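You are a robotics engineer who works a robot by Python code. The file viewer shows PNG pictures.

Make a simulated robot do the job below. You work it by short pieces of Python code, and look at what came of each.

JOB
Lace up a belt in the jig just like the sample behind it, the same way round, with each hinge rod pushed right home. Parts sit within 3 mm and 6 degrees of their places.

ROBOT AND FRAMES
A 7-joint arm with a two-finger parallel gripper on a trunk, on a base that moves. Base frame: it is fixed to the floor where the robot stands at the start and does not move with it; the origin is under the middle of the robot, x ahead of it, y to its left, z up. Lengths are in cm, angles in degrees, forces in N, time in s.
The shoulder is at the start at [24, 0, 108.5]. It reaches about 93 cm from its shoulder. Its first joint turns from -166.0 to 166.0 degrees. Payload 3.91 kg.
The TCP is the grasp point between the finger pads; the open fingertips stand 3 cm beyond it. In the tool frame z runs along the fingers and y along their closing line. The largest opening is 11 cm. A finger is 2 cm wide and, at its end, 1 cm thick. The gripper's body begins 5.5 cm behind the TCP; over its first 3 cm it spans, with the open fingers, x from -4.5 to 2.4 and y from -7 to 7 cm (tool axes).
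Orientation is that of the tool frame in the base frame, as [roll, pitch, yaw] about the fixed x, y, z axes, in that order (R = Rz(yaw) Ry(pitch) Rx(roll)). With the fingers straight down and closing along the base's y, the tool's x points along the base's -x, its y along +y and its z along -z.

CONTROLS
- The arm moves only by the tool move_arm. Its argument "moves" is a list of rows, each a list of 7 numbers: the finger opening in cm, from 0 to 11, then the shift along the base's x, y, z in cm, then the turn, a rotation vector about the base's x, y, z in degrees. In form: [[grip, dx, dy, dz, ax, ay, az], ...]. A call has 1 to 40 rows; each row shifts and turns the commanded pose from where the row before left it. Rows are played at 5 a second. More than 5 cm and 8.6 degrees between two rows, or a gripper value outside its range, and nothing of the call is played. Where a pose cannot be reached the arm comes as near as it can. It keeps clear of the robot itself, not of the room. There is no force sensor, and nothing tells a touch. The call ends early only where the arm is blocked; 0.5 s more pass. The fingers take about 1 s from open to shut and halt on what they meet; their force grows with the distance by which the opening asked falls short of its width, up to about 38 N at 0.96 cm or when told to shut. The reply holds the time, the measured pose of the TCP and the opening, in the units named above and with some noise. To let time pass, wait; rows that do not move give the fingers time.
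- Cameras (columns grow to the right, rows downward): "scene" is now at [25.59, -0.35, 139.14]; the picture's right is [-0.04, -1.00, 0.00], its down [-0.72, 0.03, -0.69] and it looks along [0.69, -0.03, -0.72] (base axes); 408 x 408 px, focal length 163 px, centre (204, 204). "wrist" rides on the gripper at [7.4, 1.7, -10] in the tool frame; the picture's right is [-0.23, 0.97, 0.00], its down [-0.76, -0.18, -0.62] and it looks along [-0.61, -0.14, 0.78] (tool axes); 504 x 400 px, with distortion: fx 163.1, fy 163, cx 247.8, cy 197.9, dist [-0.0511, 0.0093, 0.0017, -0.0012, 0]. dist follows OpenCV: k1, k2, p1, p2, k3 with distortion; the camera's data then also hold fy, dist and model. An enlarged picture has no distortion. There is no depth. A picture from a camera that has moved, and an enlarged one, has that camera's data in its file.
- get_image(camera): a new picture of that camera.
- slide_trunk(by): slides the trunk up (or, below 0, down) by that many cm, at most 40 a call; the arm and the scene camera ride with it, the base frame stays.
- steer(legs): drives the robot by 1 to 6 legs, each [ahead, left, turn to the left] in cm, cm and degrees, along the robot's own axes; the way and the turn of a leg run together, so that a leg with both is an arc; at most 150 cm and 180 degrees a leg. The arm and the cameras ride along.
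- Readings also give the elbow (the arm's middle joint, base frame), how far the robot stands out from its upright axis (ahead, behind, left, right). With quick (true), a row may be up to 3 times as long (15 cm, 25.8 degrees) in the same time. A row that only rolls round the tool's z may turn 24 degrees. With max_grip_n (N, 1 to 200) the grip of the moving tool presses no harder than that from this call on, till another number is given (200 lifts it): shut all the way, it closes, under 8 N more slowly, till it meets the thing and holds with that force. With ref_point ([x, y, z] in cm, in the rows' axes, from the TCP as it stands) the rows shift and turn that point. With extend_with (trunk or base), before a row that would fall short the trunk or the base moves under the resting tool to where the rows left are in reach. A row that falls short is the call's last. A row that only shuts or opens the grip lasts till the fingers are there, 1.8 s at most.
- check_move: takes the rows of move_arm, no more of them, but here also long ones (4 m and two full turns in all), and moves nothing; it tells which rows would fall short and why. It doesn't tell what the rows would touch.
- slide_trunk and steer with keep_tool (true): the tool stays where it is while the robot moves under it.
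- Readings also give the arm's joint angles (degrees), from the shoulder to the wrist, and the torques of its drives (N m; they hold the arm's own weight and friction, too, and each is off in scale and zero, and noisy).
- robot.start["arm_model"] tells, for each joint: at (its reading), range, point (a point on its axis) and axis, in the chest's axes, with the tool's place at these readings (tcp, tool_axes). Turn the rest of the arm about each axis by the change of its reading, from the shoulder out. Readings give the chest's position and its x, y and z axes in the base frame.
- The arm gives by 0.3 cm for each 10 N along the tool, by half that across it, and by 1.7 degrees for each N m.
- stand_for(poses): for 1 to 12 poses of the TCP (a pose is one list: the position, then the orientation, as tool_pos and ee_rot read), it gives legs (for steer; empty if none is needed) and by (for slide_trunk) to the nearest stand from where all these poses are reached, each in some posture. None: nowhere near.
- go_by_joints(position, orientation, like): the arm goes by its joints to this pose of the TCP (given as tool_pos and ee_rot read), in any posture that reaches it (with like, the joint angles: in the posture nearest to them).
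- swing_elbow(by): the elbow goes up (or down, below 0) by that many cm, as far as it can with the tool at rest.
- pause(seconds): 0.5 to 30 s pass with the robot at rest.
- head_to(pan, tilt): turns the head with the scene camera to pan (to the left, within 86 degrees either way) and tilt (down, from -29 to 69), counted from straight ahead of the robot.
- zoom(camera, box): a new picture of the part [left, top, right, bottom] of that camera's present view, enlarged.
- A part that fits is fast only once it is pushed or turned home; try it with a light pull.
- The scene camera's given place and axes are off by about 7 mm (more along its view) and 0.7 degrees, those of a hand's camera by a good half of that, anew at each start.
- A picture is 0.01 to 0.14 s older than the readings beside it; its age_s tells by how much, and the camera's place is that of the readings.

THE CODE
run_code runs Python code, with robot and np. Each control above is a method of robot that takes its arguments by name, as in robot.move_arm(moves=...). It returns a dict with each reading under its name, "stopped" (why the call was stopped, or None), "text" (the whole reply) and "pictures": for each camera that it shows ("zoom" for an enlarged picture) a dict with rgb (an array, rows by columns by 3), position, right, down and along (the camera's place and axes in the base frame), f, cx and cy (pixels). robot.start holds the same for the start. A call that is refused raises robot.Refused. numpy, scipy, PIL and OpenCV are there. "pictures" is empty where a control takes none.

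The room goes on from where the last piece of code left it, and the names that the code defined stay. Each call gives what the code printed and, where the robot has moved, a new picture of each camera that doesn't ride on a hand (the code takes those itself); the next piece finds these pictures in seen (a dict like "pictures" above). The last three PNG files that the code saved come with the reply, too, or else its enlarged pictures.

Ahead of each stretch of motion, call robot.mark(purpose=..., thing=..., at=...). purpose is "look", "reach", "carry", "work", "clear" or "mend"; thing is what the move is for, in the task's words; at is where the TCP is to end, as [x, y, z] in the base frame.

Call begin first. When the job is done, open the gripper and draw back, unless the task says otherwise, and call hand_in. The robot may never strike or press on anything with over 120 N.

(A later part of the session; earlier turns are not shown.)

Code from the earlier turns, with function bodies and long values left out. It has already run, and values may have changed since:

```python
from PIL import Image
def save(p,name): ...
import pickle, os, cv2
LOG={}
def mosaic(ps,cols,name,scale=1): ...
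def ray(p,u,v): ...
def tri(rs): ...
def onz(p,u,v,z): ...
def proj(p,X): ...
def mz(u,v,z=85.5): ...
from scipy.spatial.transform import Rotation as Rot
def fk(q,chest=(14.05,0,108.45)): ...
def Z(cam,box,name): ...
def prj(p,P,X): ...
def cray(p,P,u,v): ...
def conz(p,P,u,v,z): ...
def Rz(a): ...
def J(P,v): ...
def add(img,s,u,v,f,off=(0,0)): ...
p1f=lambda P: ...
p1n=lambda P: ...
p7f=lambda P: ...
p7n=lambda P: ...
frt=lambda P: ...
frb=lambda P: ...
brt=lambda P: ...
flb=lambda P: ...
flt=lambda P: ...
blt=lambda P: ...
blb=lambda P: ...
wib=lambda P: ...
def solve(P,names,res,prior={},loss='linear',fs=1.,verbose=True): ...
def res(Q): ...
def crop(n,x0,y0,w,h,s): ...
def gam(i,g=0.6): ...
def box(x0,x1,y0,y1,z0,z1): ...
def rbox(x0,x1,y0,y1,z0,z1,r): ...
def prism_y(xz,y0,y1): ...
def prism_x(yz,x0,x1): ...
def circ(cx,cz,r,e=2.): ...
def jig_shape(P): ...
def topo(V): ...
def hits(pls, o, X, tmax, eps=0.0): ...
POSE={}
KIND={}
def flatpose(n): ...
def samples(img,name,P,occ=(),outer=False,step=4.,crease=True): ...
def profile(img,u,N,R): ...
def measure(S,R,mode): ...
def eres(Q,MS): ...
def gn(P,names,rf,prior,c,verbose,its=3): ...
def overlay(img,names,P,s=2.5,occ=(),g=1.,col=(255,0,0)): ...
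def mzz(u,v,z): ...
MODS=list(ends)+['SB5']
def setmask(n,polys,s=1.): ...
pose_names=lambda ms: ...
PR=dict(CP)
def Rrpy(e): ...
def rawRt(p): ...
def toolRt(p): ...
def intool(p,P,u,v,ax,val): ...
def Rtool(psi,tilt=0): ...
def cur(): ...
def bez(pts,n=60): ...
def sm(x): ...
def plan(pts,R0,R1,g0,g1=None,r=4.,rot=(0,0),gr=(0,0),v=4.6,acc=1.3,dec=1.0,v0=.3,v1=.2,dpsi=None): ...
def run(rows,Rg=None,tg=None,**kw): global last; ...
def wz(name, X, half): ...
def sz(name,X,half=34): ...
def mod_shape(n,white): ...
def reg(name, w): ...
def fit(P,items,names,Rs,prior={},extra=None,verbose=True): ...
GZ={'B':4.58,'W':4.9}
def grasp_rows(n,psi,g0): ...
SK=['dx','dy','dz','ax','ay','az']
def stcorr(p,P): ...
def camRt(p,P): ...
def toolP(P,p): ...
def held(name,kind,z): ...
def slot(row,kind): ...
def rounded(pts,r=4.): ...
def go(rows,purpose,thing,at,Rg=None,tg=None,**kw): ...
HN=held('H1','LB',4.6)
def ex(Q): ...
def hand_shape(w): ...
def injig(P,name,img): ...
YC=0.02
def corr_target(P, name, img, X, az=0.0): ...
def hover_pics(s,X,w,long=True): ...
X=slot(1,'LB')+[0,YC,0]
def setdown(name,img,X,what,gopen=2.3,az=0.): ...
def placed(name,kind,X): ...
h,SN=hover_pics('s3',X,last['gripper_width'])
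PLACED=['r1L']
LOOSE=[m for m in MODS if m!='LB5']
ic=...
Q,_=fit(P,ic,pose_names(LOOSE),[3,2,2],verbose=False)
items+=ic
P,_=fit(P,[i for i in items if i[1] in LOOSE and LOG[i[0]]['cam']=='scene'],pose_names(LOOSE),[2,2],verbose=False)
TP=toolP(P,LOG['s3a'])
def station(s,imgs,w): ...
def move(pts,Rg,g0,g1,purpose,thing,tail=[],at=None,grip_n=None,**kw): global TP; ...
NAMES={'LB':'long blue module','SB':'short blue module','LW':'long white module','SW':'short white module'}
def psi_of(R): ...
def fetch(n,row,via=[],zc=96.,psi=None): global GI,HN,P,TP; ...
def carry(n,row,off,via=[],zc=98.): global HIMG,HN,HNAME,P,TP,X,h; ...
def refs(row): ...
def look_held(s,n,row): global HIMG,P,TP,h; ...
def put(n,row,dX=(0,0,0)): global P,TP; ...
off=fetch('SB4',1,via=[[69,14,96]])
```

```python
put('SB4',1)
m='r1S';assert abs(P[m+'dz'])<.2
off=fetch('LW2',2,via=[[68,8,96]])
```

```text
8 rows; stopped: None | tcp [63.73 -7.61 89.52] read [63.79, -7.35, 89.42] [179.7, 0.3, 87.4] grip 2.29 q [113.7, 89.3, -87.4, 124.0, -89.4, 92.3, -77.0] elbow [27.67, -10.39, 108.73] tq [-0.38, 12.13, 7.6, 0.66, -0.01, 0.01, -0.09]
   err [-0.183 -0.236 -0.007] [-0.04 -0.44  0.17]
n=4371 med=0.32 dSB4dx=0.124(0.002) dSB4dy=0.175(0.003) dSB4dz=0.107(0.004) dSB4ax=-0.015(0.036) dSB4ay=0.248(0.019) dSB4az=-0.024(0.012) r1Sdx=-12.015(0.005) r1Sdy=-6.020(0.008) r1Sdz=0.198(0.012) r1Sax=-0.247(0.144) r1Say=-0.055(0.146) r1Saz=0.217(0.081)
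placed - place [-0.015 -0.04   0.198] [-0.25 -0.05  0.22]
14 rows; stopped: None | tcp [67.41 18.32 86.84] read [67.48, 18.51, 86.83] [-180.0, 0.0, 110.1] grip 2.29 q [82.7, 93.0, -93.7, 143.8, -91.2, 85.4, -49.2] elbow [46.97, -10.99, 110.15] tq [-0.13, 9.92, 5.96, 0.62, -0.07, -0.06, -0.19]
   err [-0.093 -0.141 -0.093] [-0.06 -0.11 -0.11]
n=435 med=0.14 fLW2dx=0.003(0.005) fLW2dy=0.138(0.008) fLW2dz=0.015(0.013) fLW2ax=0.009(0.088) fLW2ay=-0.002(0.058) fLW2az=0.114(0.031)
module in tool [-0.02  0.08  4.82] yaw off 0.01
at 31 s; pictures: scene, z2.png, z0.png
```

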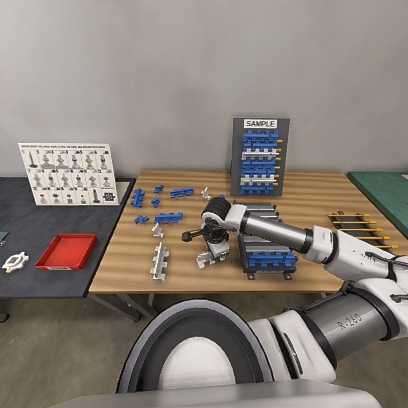

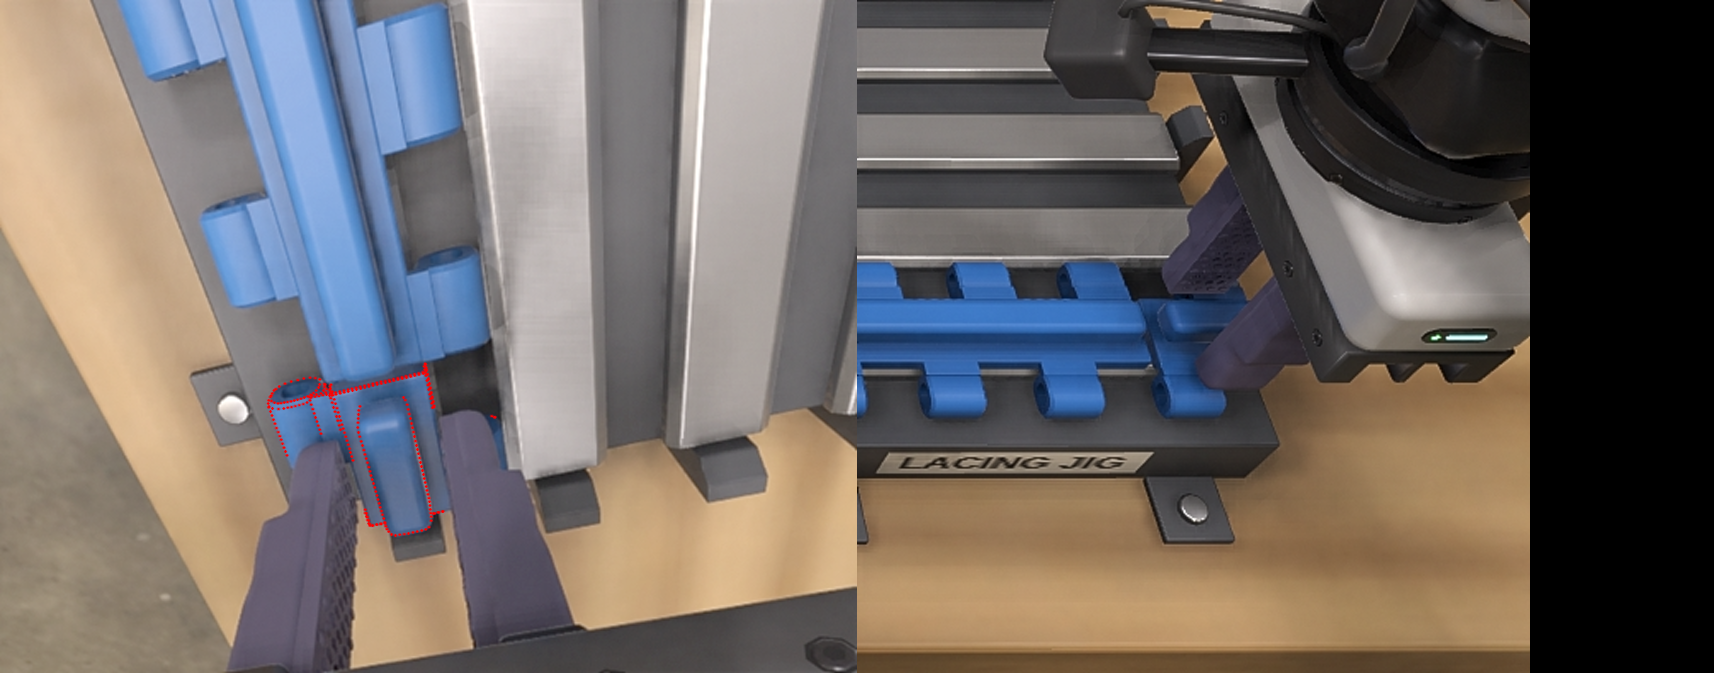

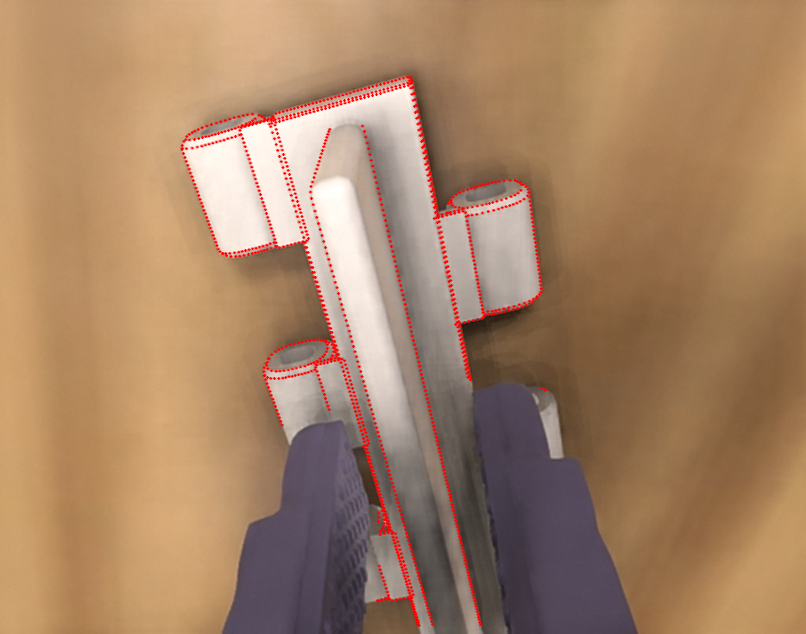

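```python
sz('k1',J(P,[-12,0,1]));hk=reg('k1',2.3)
it=[('k1',m,md,['r1L','r1S','jig']) for m in ('r1L','r1S') for md in ('blue',)]
LOG['k1']['mask']=np.ones((408,408),bool)
for i in ('dSB4a','dSB4c'): it+=[(i,m,'blue',['hand2.3','r1L','r1S','jig']) for m in ('r1L','r1S')]
for i in ('s3a','s3c'): it+=[(i,'r1L','blue',['hand2.3','jig'])]
Q,_=fit(P,it,[m+k for m in ('r1L','r1S') for k in SK],[3,2,2],PR)
mosaic([overlay('k1',['r1L','r1S','jig'],Q,3,occ=['r1L','r1S','jig'],g=.7)],1,'z0.png')
mosaic([gam(LOG['dSB4c']['rgb'],.7)],1,'z1.png',2.2)
```

```text
n=1156 med=0.15 r1Ldx=-12.044(0.003) r1Ldy=2.013(0.003) r1Ldz=0.085(0.007) r1Lax=0.017(0.070) r1Lay=0.315(0.154) r1Laz=-0.019(0.021) r1Sdx=-12.044(0.008) r1Sdy=-6.071(0.011) r1Sdz=0.102(0.015) r1Sax=0.013(0.410) r1Say=0.158(0.353) r1Saz=0.051(0.197)
at 31 s; pictures: z0.png, z1.png
```

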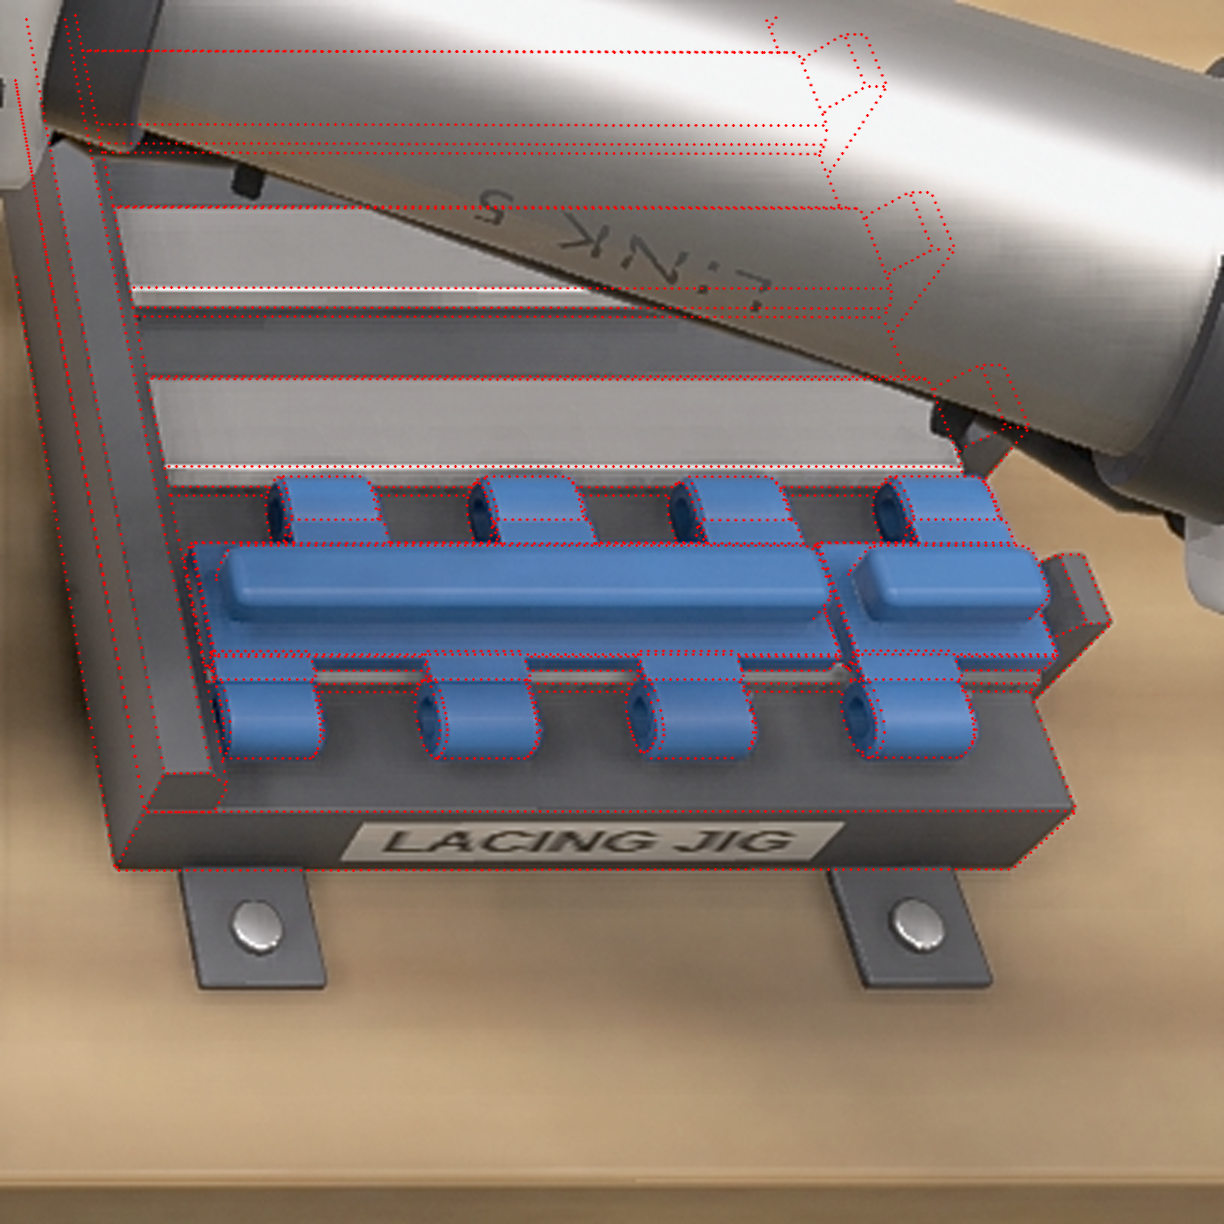

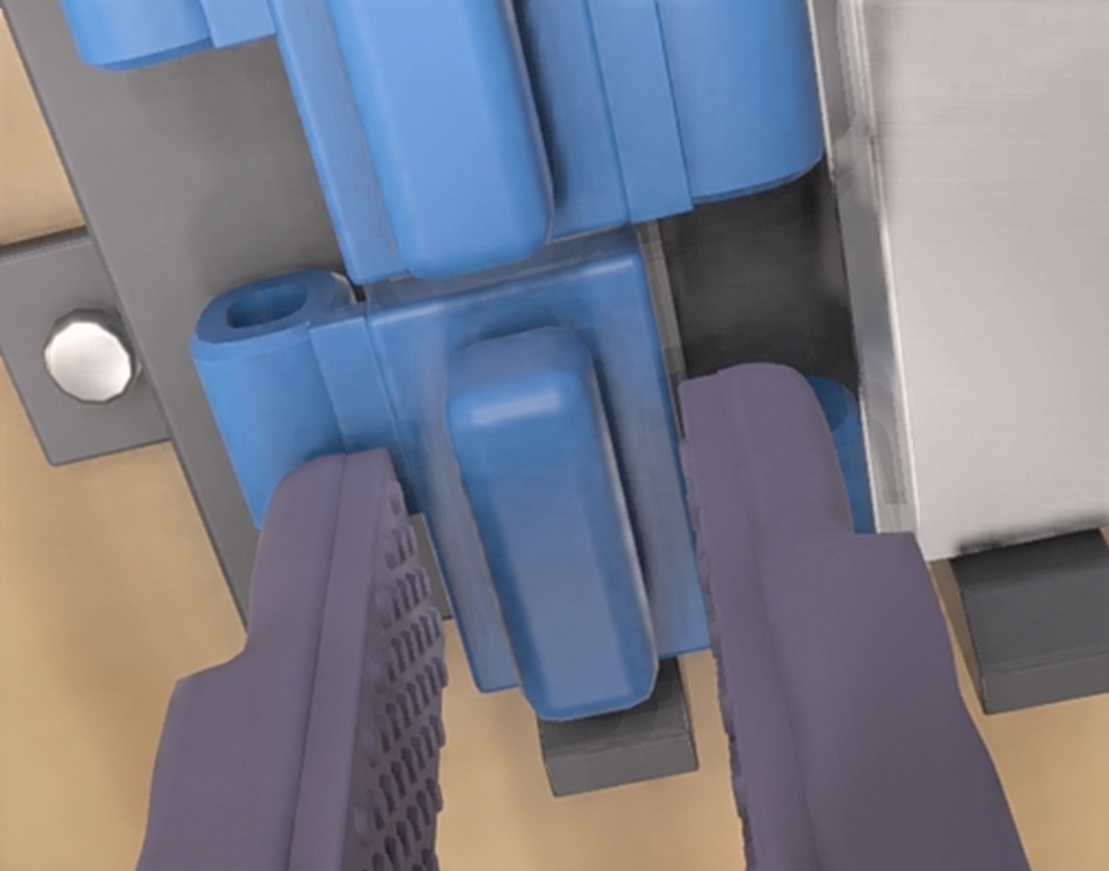

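```python
P=Q;ZR=.09
def look_held(s,n,row):
    global P,TP,HIMG,h
    h,SN=hover_pics(s,X,last['gripper_width'],n[0]=='L');HIMG=s+'a';rf=refs(row);oc=[h,HNAME]+rf
    md='blue' if n[1]=='B' else 'any'
    it=[(s+i,HNAME,md,[h]) for i in 'ac']+[(s+'s',HNAME,md,[h,'bulk']+rf)]+[(s+i,'jig','any',oc) for i in 'abc']+[(s+i,m,'blue' if KIND[m][1]=='B' else 'any',oc+['jig']) for i in 'abc' for m in rf]
    P,MS=fit(P,it,SN+HN,[5,3,2,2],PR);TP=toolP(P,LOG[HIMG]);a,b=injig(P,HNAME,HIMG);print('held - place',(a-X).round(3),b.round(2))
    ims=[]
    for i,sc in (('a',2.),('s',1.94)):
        im=overlay(s+i,['jig']+rf,P,sc,occ=oc+['jig']+(['bulk'] if i=='s' else []),g=.7);S=samples(s+i,HNAME,P,[h],step=2.5)
        for u in (S['u'] if S else []): cv2.circle(im,(int(round((u[0]*sc-.5)*4)),int(round((u[1]*sc-.5)*4))),3,(0,255,0),-1,cv2.LINE_AA,2)
        ims.append(im[:790])
    Image.fromarray(np.hstack(ims)).save('z1.png');return a-X,b
def put(n,row,dX=(0,0,0)):
    global P,TP
    Rm,tm=POSE[HNAME](P,LOG[HIMG]);Rt,tt=TP;dR=Rz(P['ja'])@Rm.T;tg=J(P,X+dX+np.array([0,0,ZR-.03]))+dR@(tt-tm);hgt=tt[2]-tg[2]
    go_=2.3 if n[1]=='B' else 1.7
    move([tg+[0,0,hgt-.35],tg],dR@Rt,0,0,'carry',f'{NAMES[n[:2]]} to row {row}',tail=[[0,0,0,0,0,0,0],[go_,0,0,0,0,0,0]],r=.25,rot=(0,hgt*.6),v=.6,acc=.25,dec=.12,v0=.15,v1=.12)
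    s='d'+n;h,SN=hover_pics(s,X,last['gripper_width'],n[0]=='L');me=f'r{row}{n[0]}';MN=placed(me,n[:2],X+[0,0,ZR]);rf=refs(row);oc=[h,me]+rf
    md=lambda m:'blue' if KIND[m][1]=='B' else 'any'
    it=[(s+i,'jig','any',oc) for i in 'abc']+[(s+i,m,md(m),oc+['jig']) for i in 'abc' for m in rf+[me]]+[(s+'s',me,md(me),oc+['jig','bulk'])]
    if n[1]=='B': it+=[(s+'c',me,'any',oc+['jig'])]
    P,MS=fit(P,it,SN+MN,[4,3,2,2],PR);TP=toolP(P,LOG[s+'a']);PLACED.append(me)
    d=np.array([P[k] for k in MN[:3]])-X;print('placed - place',d.round(3),np.round([P[k] for k in MN[3:]],2))
    ims=[overlay(s+'a',[me],P,1.7,occ=oc+['jig'],g=.7),cv2.resize(LOG[s+'s']['rgb'],None,fx=1.65,fy=1.65,interpolation=cv2.INTER_CUBIC)]
    Image.fromarray(np.hstack([i[:672] for i in ims])).save('z2.png')
    assert np.abs(d-[0,0,ZR]).max()<.15 and max(abs(P[k]) for k in MN[3:])<1.5,'check the seat'
    PR[me+'dz']=(ZR,.01);PR[me+'ax']=(0,.05);PR[me+'ay']=(0,.1)
    P,MS=fit(P,it,SN+MN,[2,2],PR,verbose=False);TP=toolP(P,LOG[s+'a']);print('flat fit',(np.array([P[k] for k in MN[:3]])-X).round(3),round(P[me+'az'],2))
e=carry('LW2',2,off,via=[],zc=97)
```

```text
1 rows; stopped: None | tcp [67.42 18.32 86.84] read [67.48, 18.5, 86.83] [-180.0, 0.0, 110.1] grip 0.52 q [82.8, 93.0, -93.7, 143.8, -91.2, 85.4, -49.2] elbow [46.97, -10.99, 110.15] tq [-0.34, 10.11, 5.69, 0.65, -0.07, -0.05, -0.14]
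n=199 med=0.14 HLW2dx=-0.008(0.008) HLW2dy=0.002(0.007) HLW2dz=4.812(0.018) HLW2ax=0.070(0.368) HLW2ay=0.246(0.297) HLW2az=0.055(0.083)
13 rows; stopped: None | tcp [68.07 -3.56 91.53] read [68.26, -3.47, 91.48] [-179.8, -0.4, 87.4] grip 0.52 q [105.1, 92.4, -85.7, 123.4, -85.3, 92.2, -68.9] elbow [32.81, -11.37, 110.47] tq [0.0, 11.98, 7.42, 0.35, -0.14, -0.07, -0.08]
   err [-0.003 -0.103 -0.105] [ 0.2   0.06 -0.05]
n=4851 med=0.31 cLW2dx=0.121(0.002) cLW2dy=0.127(0.004) cLW2dz=0.112(0.004) cLW2ax=-0.003(0.029) cLW2ay=0.211(0.018) cLW2az=-0.047(0.010) HLW2dx=0.004(0.002) HLW2dy=-0.004(0.002) HLW2dz=4.806(0.006) HLW2ax=0.208(0.041) HLW2ay=0.419(0.074) HLW2az=0.099(0.026)
held - place [0.088 0.057 1.863] [ 0.61  0.48 -0.19]
at 36 s; pictures: scene, z1.png
```

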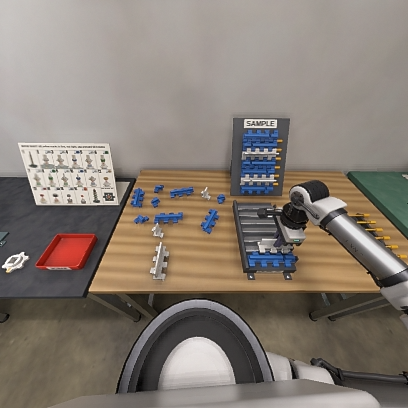

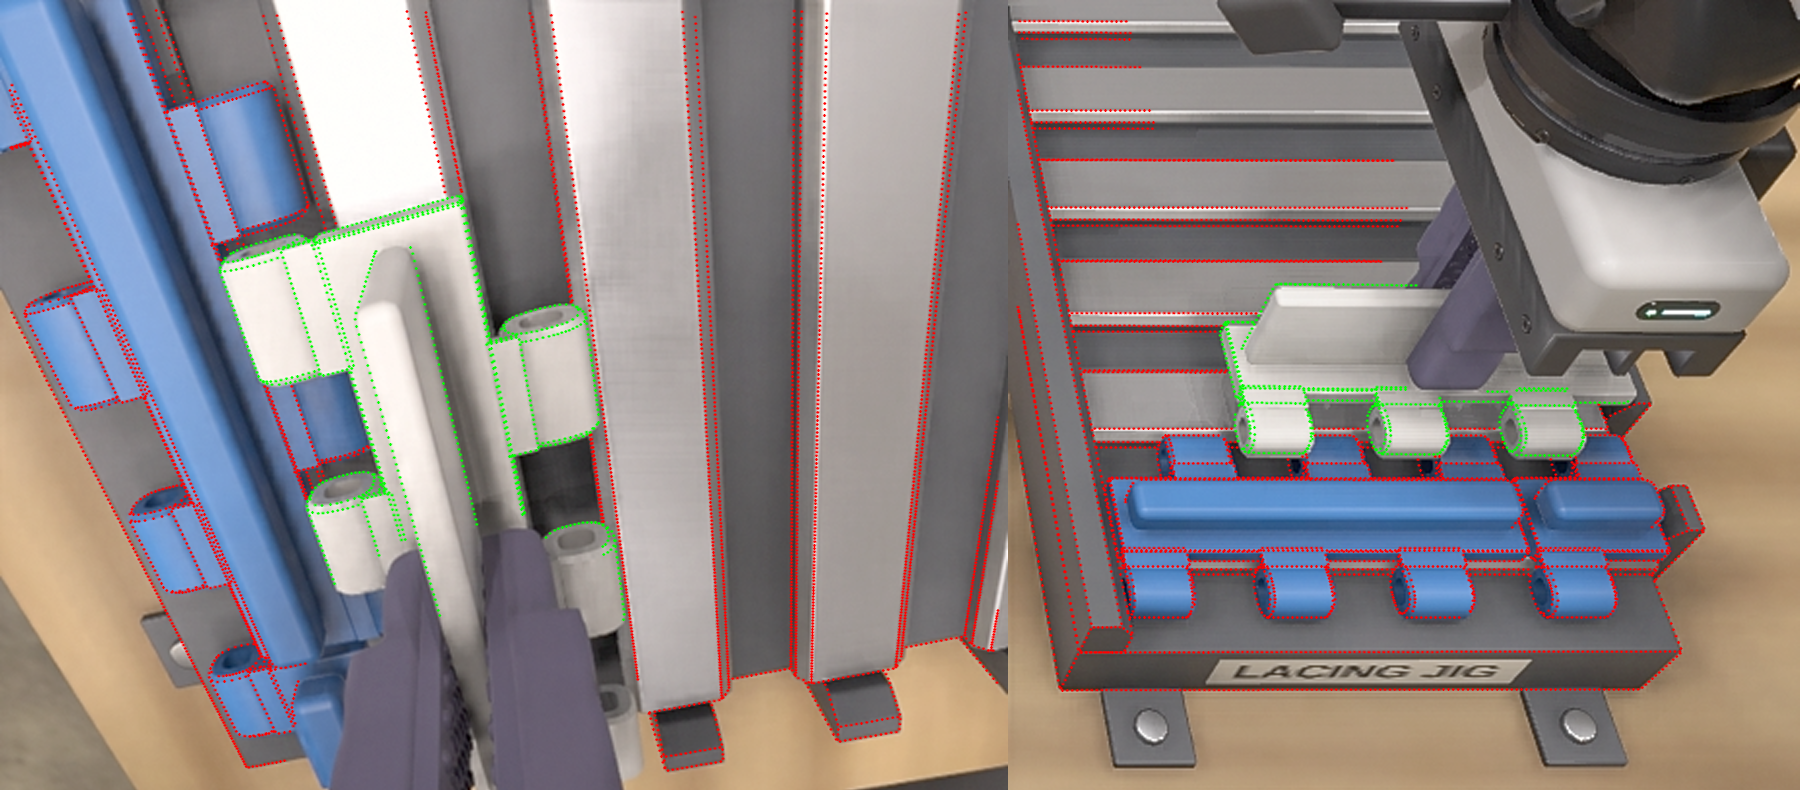

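```python
def put(n,row,dX=(0,0,0),gain=.65):
    global P,TP
    Rm,tm=POSE[HNAME](P,LOG[HIMG]);Rt,tt=TP
    dR=Rot.from_rotvec(Rot.from_matrix(Rz(P['ja'])@Rm.T).as_rotvec()*[.5,.5,.7]).as_matrix()
    goal=J(P,X+dX+np.array([-.015,0,ZR-.03]));goal[:2]=tm[:2]+gain*(goal[:2]-tm[:2]);tg=goal+dR@(tt-tm);hgt=tt[2]-tg[2]
    go_=2.3 if n[1]=='B' else 1.7
    move([tg+[0,0,hgt-.35],tg],dR@Rt,0,0,'carry',f'{NAMES[n[:2]]} to row {row}',tail=[[0,0,0,0,0,0,0],[go_,0,0,0,0,0,0]],r=.25,rot=(0,hgt*.6),v=.6,acc=.25,dec=.12,v0=.15,v1=.12)
    seat(n,row)
def seat(n,row):
    global P,TP
    s='d'+n;h,SN=hover_pics(s,X,last['gripper_width'],n[0]=='L');me=f'r{row}{n[0]}';MN=placed(me,n[:2],X+[0,0,ZR]);rf=[m for m in refs(row) if m!=me];oc=[h,me]+rf
    md=lambda m:'blue' if KIND[m][1]=='B' else 'any'
    it=[(s+i,'jig','any',oc) for i in 'abc']+[(s+i,m,md(m),oc+['jig']) for i in 'abc' for m in rf+[me]]+[(s+'s',me,md(me),oc+['jig','bulk'])]
    if n[1]=='B': it+=[(s+'c',me,'any',oc+['jig'])]
    P,MS=fit(P,it,SN+MN,[4,3,2,2],PR);TP=toolP(P,LOG[s+'a'])
    if me not in PLACED: PLACED.append(me)
    d=np.array([P[k] for k in MN[:3]])-X;print('placed - place',d.round(3),np.round([P[k] for k in MN[3:]],2))
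    ims=[overlay(s+'a',[me],P,1.7,occ=oc+['jig'],g=.7),cv2.resize(LOG[s+'s']['rgb'],None,fx=1.65,fy=1.65,interpolation=cv2.INTER_CUBIC)]
    Image.fromarray(np.hstack([i[:672] for i in ims])).save('z2.png')
    assert np.abs(d-[0,0,ZR]).max()<.15 and max(abs(P[k]) for k in MN[3:])<1.5,'check the seat'
    PR[me+'dz']=(ZR,.003);PR[me+'ax']=(0,.02);PR[me+'ay']=(0,.05)
    P,MS=fit(P,it,SN+MN,[2,2],PR,verbose=False);TP=toolP(P,LOG[s+'a']);print('flat fit',(np.array([P[k] for k in MN[:3]])-X).round(3),round(P[me+'az'],2))
put('LW2',2,dX=(0,-.02,0))
off=fetch('SW2',2)
```

```text
8 rows; stopped: None | tcp [68.15 -3.62 89.68] read [68.07, -3.46, 89.69] [179.8, 0.0, 87.3] grip 1.72 q [105.5, 91.2, -88.0, 124.0, -88.0, 90.7, -68.8] elbow [32.82, -11.58, 109.7] tq [-0.16, 12.18, 7.44, 0.61, -0.09, -0.11, -0.07]
   err [ 0.051 -0.164 -0.153] [-0.09 -0.41 -0.17]
n=5038 med=0.35 dLW2dx=-0.053(0.002) dLW2dy=0.143(0.004) dLW2dz=0.138(0.004) dLW2ax=0.004(0.030) dLW2ay=0.207(0.019) dLW2az=0.010(0.011) r2Ldx=-7.966(0.003) r2Ldy=-2.015(0.004) r2Ldz=0.169(0.009) r2Lax=-0.038(0.111) r2Lay=0.337(0.043) r2Laz=-0.152(0.029)
placed - place [ 0.034 -0.035  0.169] [-0.04  0.34 -0.15]
flat fit [ 0.036 -0.05   0.094] -0.16
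19 rows; stopped: None | tcp [78.49 39.62 86.84] read [78.34, 39.62, 86.9] [180.0, 0.0, 166.3] grip 2.31 q [37.9, 92.4, -93.2, 119.2, -89.4, 86.0, -85.0] elbow [69.73, 4.62, 109.85] tq [-0.06, 12.16, 7.86, 0.77, -0.12, -0.02, -0.08]
   err [-0.064 -0.031 -0.096] [ 0.1  -0.1   0.03]
n=425 med=0.21 fSW2dx=-0.058(0.008) fSW2dy=0.015(0.006) fSW2dz=0.064(0.013) fSW2ax=-0.051(0.061) fSW2ay=0.091(0.072) fSW2az=0.060(0.046)
module in tool [-0.12  0.04  4.87] yaw off 0.09
at 42 s; pictures: scene, z2.png, z0.png
```

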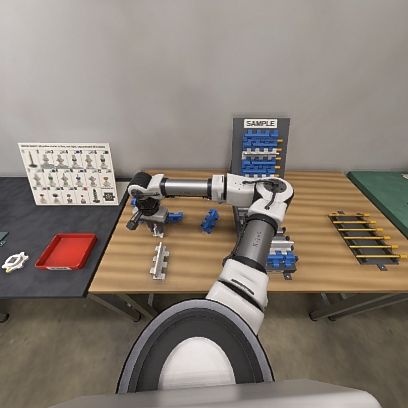

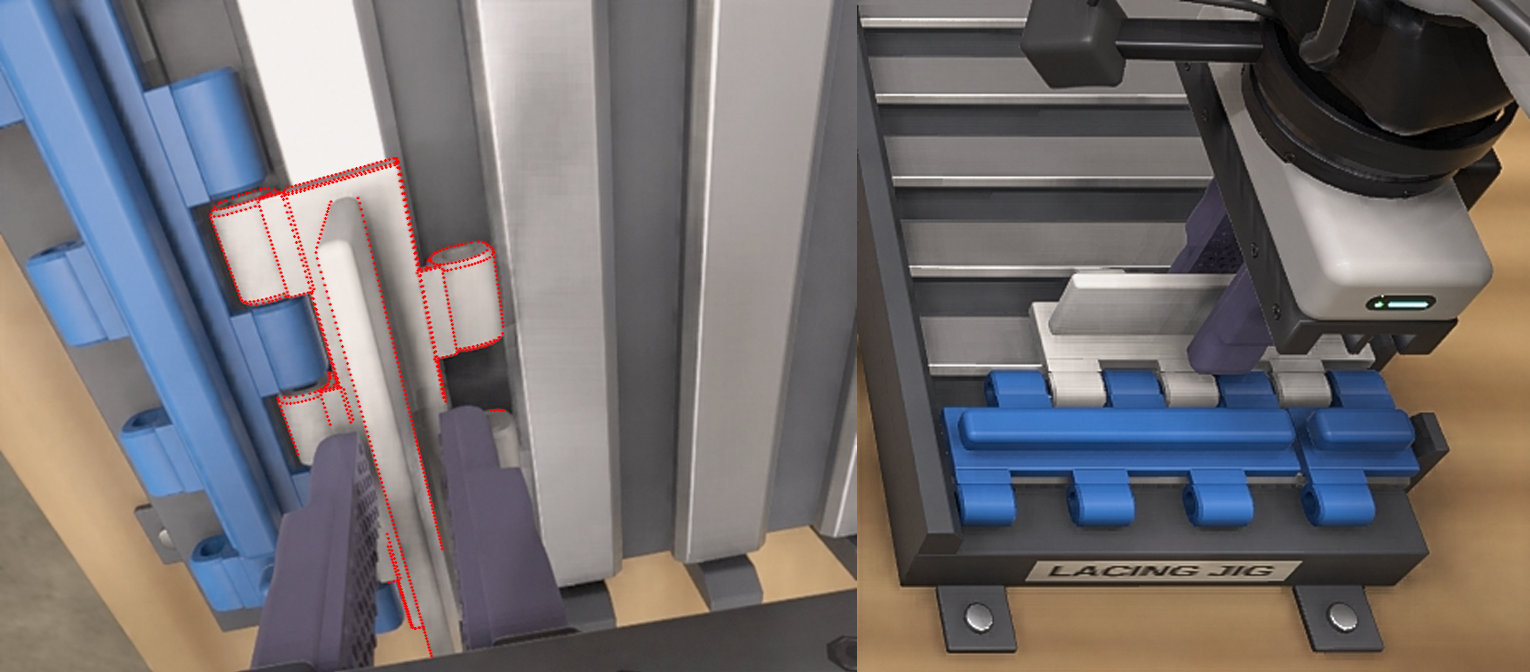

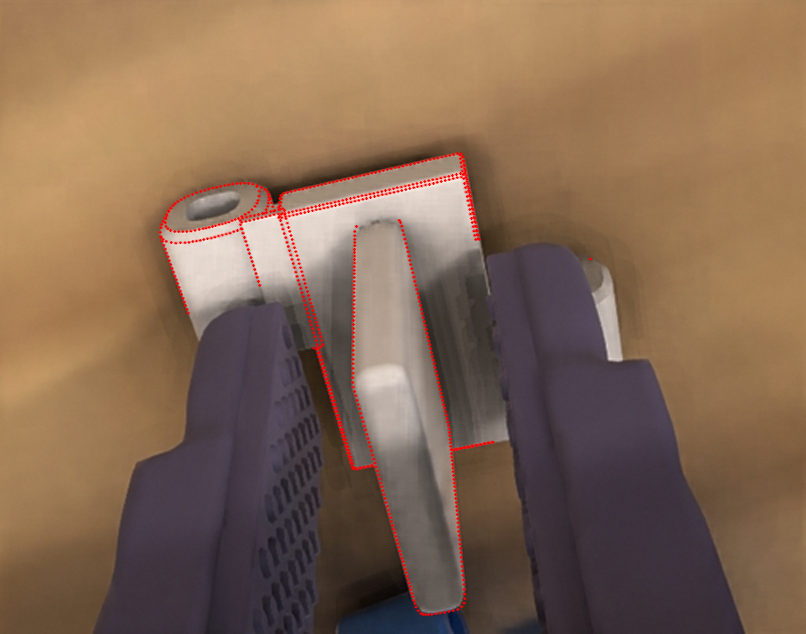

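```python
e=carry('SW2',2,off,zc=98)
```

```text
1 rows; stopped: None | tcp [78.49 39.62 86.84] read [78.34, 39.62, 86.9] [180.0, 0.1, 166.2] grip 0.52 q [37.9, 92.4, -93.2, 119.2, -89.4, 86.0, -85.0] elbow [69.73, 4.62, 109.85] tq [-0.44, 12.59, 7.75, 0.6, -0.05, -0.02, -0.12]
n=133 med=0.07 HSW2dx=-0.096(0.010) HSW2dy=0.003(0.005) HSW2dz=4.855(0.015) HSW2ax=0.210(0.385) HSW2ay=0.382(0.438) HSW2az=0.064(0.125)
20 rows; stopped: None | tcp [68.48  4.6  91.65] read [68.47, 4.59, 91.62] [180.0, 0.0, 87.5] grip 0.52 q [99.8, 93.3, -85.0, 132.4, -84.2, 91.4, -54.6] elbow [36.65, -12.02, 111.16] tq [-0.5, 10.64, 6.7, -0.61, -0.13, -0.11, -0.13]
   err [ 0.052 -0.029 -0.022] [-0.11 -0.06 -0.04]
n=3852 med=0.34 cSW2dx=0.016(0.003) cSW2dy=0.013(0.003) cSW2dz=0.094(0.006) cSW2ax=-0.263(0.025) cSW2ay=0.175(0.025) cSW2az=0.013(0.012) HSW2dx=-0.092(0.005) HSW2dy=0.005(0.002) HSW2dz=4.840(0.009) HSW2ax=0.099(0.066) HSW2ay=-0.265(0.126) HSW2az=-0.069(0.051)
held - place [ 0.063 -0.041  1.937] [-0.64  0.2   0.04]
at 49 s; pictures: scene, z1.png
```

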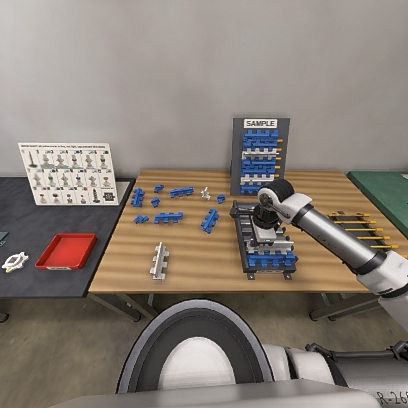

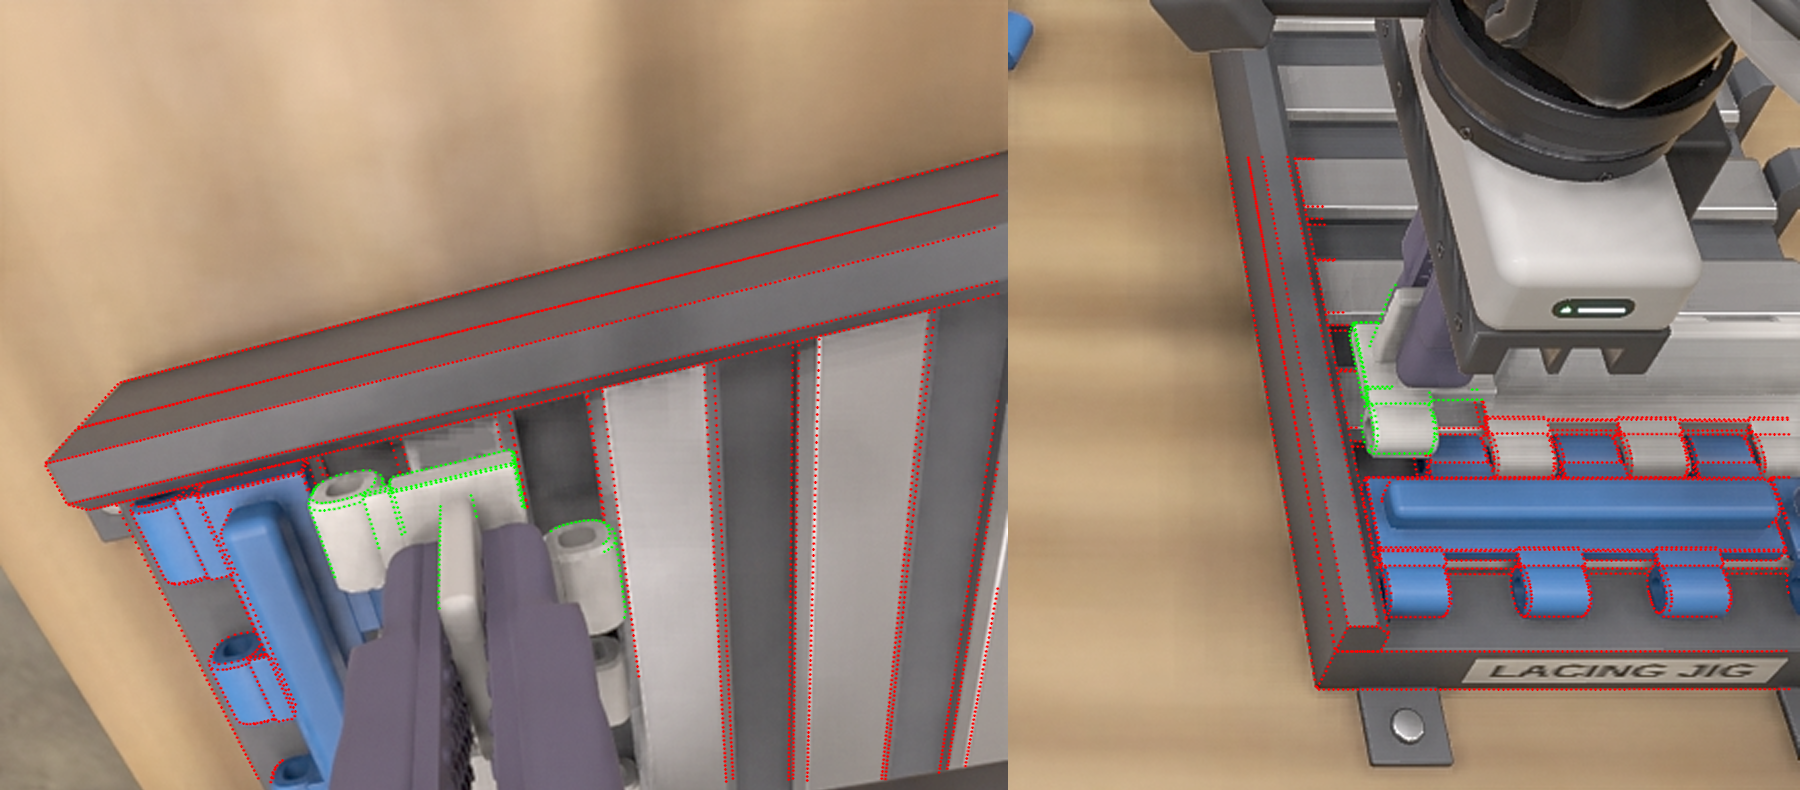

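```python
put('SW2',2)
off=fetch('LB4',3)
```

```text
8 rows; stopped: None | tcp [68.35  4.48 89.77] read [68.39, 4.66, 89.85] [179.9, -0.3, 87.6] grip 1.74 q [100.0, 92.0, -87.8, 132.6, -86.8, 90.0, -54.7] elbow [36.05, -12.02, 109.96] tq [-0.45, 10.79, 7.06, -0.06, 0.03, 0.0, -0.14]
   err [-0.085 -0.133 -0.098] [ 0.25 -0.12  0.03]
n=3587 med=0.28 dSW2dx=0.079(0.003) dSW2dy=0.140(0.003) dSW2dz=0.023(0.007) dSW2ax=-0.197(0.024) dSW2ay=0.093(0.026) dSW2az=-0.007(0.012) r2Sdx=-7.981(0.004) r2Sdy=6.028(0.009) r2Sdz=0.146(0.016) r2Sax=-0.779(0.178) r2Say=0.045(0.055) r2Saz=0.110(0.062)
placed - place [0.019 0.008 0.146] [-0.78  0.04  0.11]
flat fit [0.018 0.012 0.091] 0.11
16 rows; stopped: None | tcp [83.53 18.12 86.49] read [83.65, 18.04, 86.6] [179.9, -0.6, 151.4] grip 2.83 q [64.6, 89.4, -91.2, 113.7, -90.5, 89.1, -102.3] elbow [57.47, -7.07, 107.63] tq [0.19, 13.66, 8.39, 1.07, -0.02, 0.02, -0.11]
   err [-0.106  0.06  -0.122] [ 0.26  0.38 -0.19]
n=416 med=0.14 fLB4dx=0.069(0.006) fLB4dy=-0.045(0.006) fLB4dz=0.174(0.012) fLB4ax=0.050(0.069) fLB4ay=-0.097(0.085) fLB4az=0.103(0.036)
module in tool [-0.07 -0.01  4.63] yaw off -0.09
at 54 s; pictures: scene, z2.png, z0.png
```

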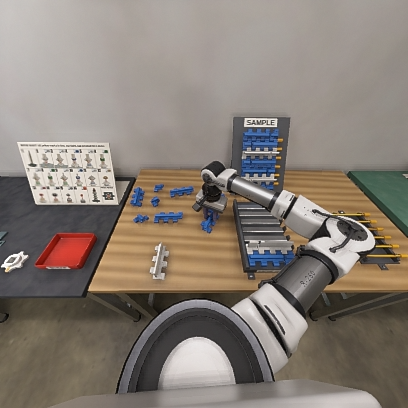

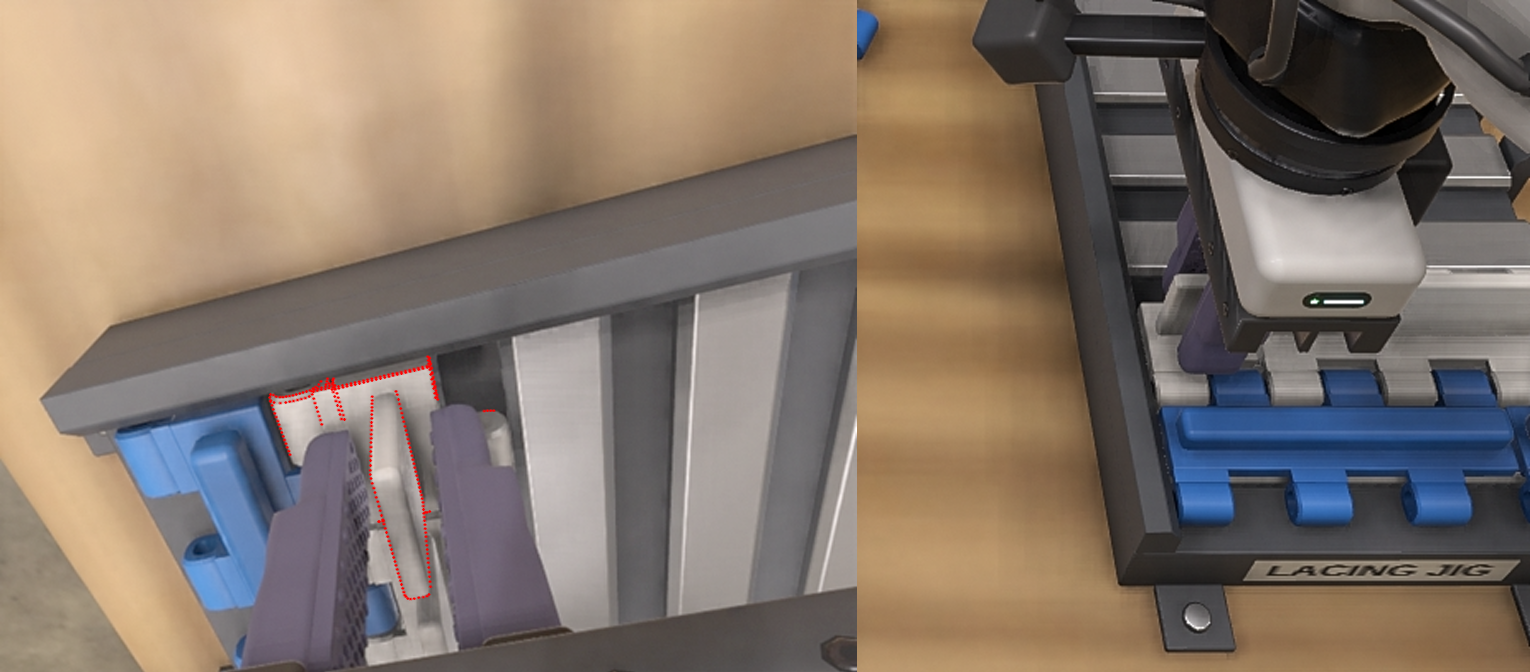

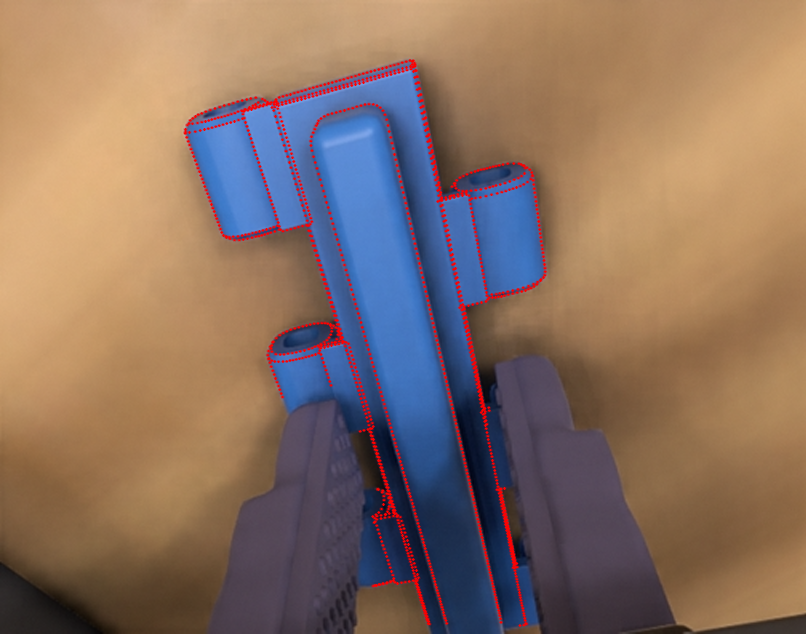

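```python
e=carry('LB4',3,off,zc=98)
```

```text
1 rows; stopped: None | tcp [83.53 18.1  86.49] read [83.65, 18.03, 86.6] [179.9, -0.6, 151.4] grip 1.11 q [64.6, 89.4, -91.2, 113.7, -90.5, 89.1, -102.3] elbow [57.47, -7.07, 107.63] tq [-0.38, 13.15, 7.99, 0.72, -0.06, 0.0, -0.09]
n=192 med=0.10 HLB4dx=-0.065(0.006) HLB4dy=-0.006(0.008) HLB4dz=4.628(0.018) HLB4ax=0.150(0.337) HLB4ay=-0.511(0.259) HLB4az=-0.030(0.081)
17 rows; stopped: None | tcp [72.2  0.3 91.4] read [72.29, 0.38, 91.4] [-179.6, -0.2, 87.6] grip 1.11 q [96.3, 92.7, -86.2, 121.9, -85.4, 92.1, -61.9] elbow [38.59, -12.0, 110.49] tq [-0.17, 12.56, 8.02, 0.51, -0.13, -0.07, -0.11]
   err [-0.061 -0.118 -0.05 ] [0.08 0.45 0.15]
n=4409 med=0.31 cLB4dx=0.128(0.002) cLB4dy=0.117(0.002) cLB4dz=0.042(0.005) cLB4ax=0.007(0.027) cLB4ay=-0.044(0.020) cLB4az=0.036(0.012) HLB4dx=-0.060(0.004) HLB4dy=-0.009(0.005) HLB4dz=4.638(0.011) HLB4ax=0.029(0.179) HLB4ay=-0.588(0.139) HLB4az=-0.064(0.054)
held - place [0.031 0.012 1.832] [-0.52  0.44  0.25]
at 60 s; pictures: scene, z1.png
```

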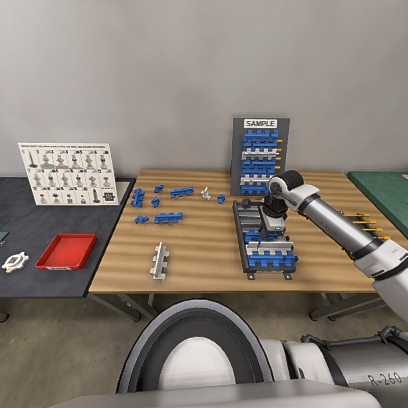

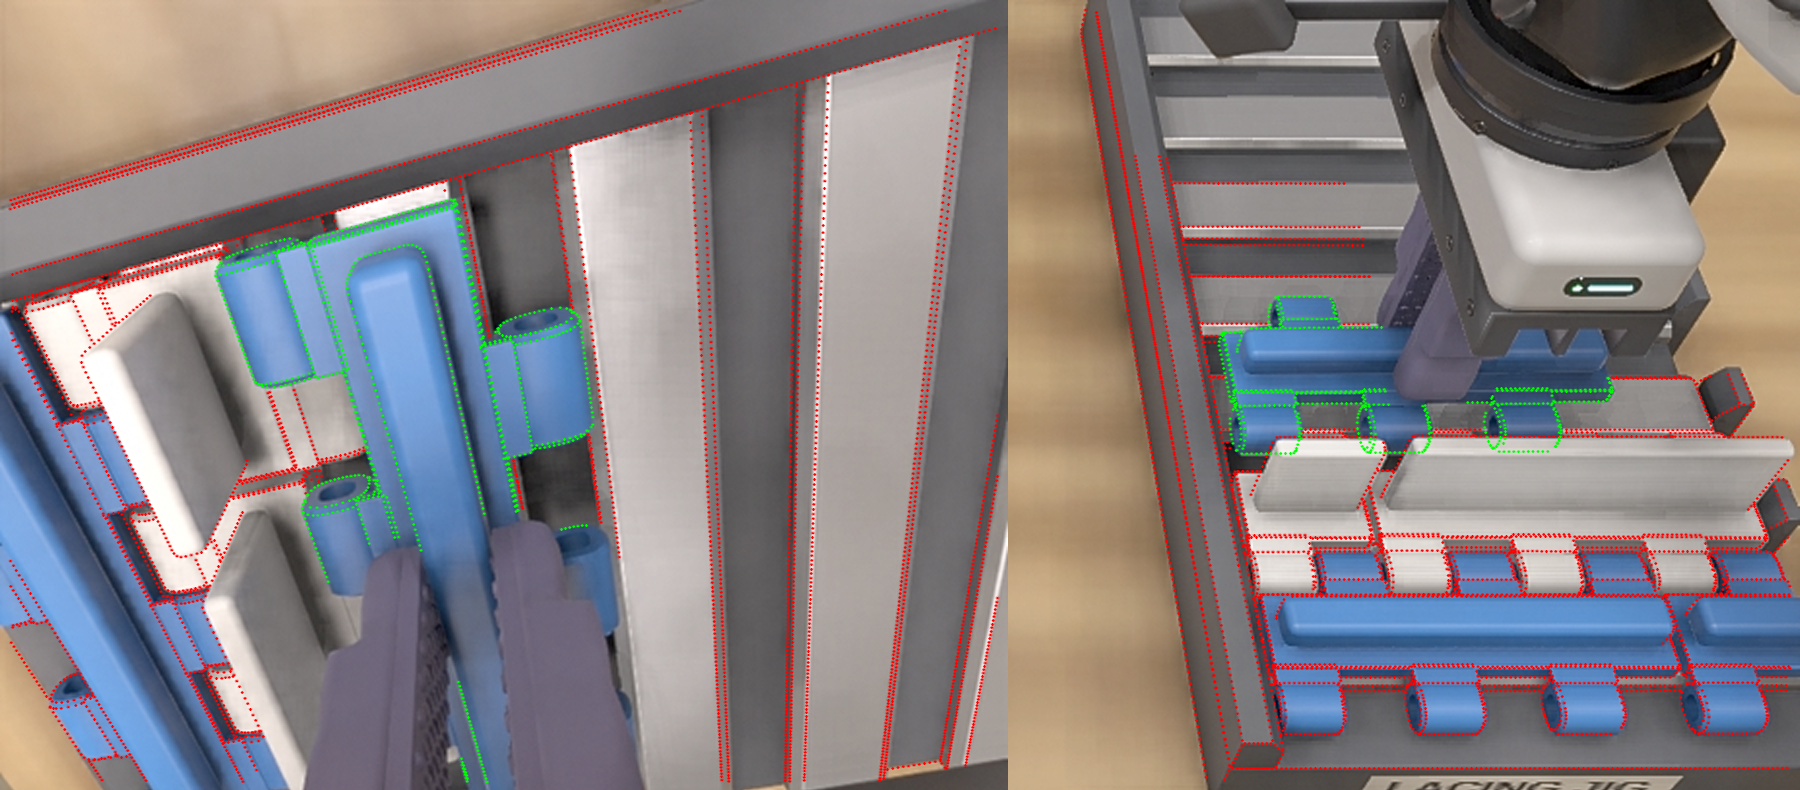

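```python
put('LB4',3)
off=fetch('SB3',3)
```

```text
8 rows; stopped: None | tcp [72.28  0.21 89.62] read [72.26, 0.34, 89.68] [179.9, -0.2, 87.4] grip 2.29 q [96.7, 91.5, -88.3, 122.3, -87.8, 90.6, -61.6] elbow [38.57, -11.99, 109.65] tq [-0.36, 12.35, 7.41, 0.46, -0.07, 0.01, -0.1]
   err [ 0.003 -0.182 -0.047] [-0.39 -0.34 -0.14]
n=5215 med=0.38 dLB4dx=0.038(0.002) dLB4dy=0.159(0.002) dLB4dz=0.089(0.004) dLB4ax=0.145(0.028) dLB4ay=0.046(0.020) dLB4az=0.023(0.012) r3Ldx=-3.952(0.004) r3Ldy=2.011(0.003) r3Ldz=0.096(0.009) r3Lax=0.094(0.110) r3Lay=-0.070(0.102) r3Laz=-0.170(0.035)
placed - place [ 0.048 -0.009  0.096] [ 0.09 -0.07 -0.17]
flat fit [ 0.046 -0.013  0.091] -0.17
19 rows; stopped: None | tcp [85.14 47.62 86.47] read [85.24, 47.73, 86.57] [179.9, -0.1, 44.9] grip 2.7 q [21.7, 98.7, -99.2, 99.2, -83.0, 79.6, 31.4] elbow [73.41, 14.12, 113.16] tq [0.14, 15.04, 7.94, -0.13, -0.14, -0.09, -0.1]
   err [-0.232 -0.059 -0.147] [-0.1  -0.19  0.15]
n=369 med=0.23 fSB3dx=0.146(0.008) fSB3dy=0.072(0.006) fSB3dz=0.130(0.009) fSB3ax=0.074(0.086) fSB3ay=0.011(0.073) fSB3az=0.081(0.034)
module in tool [0.04 0.06 4.56] yaw off 0.23
at 66 s; pictures: scene, z2.png, z0.png
```

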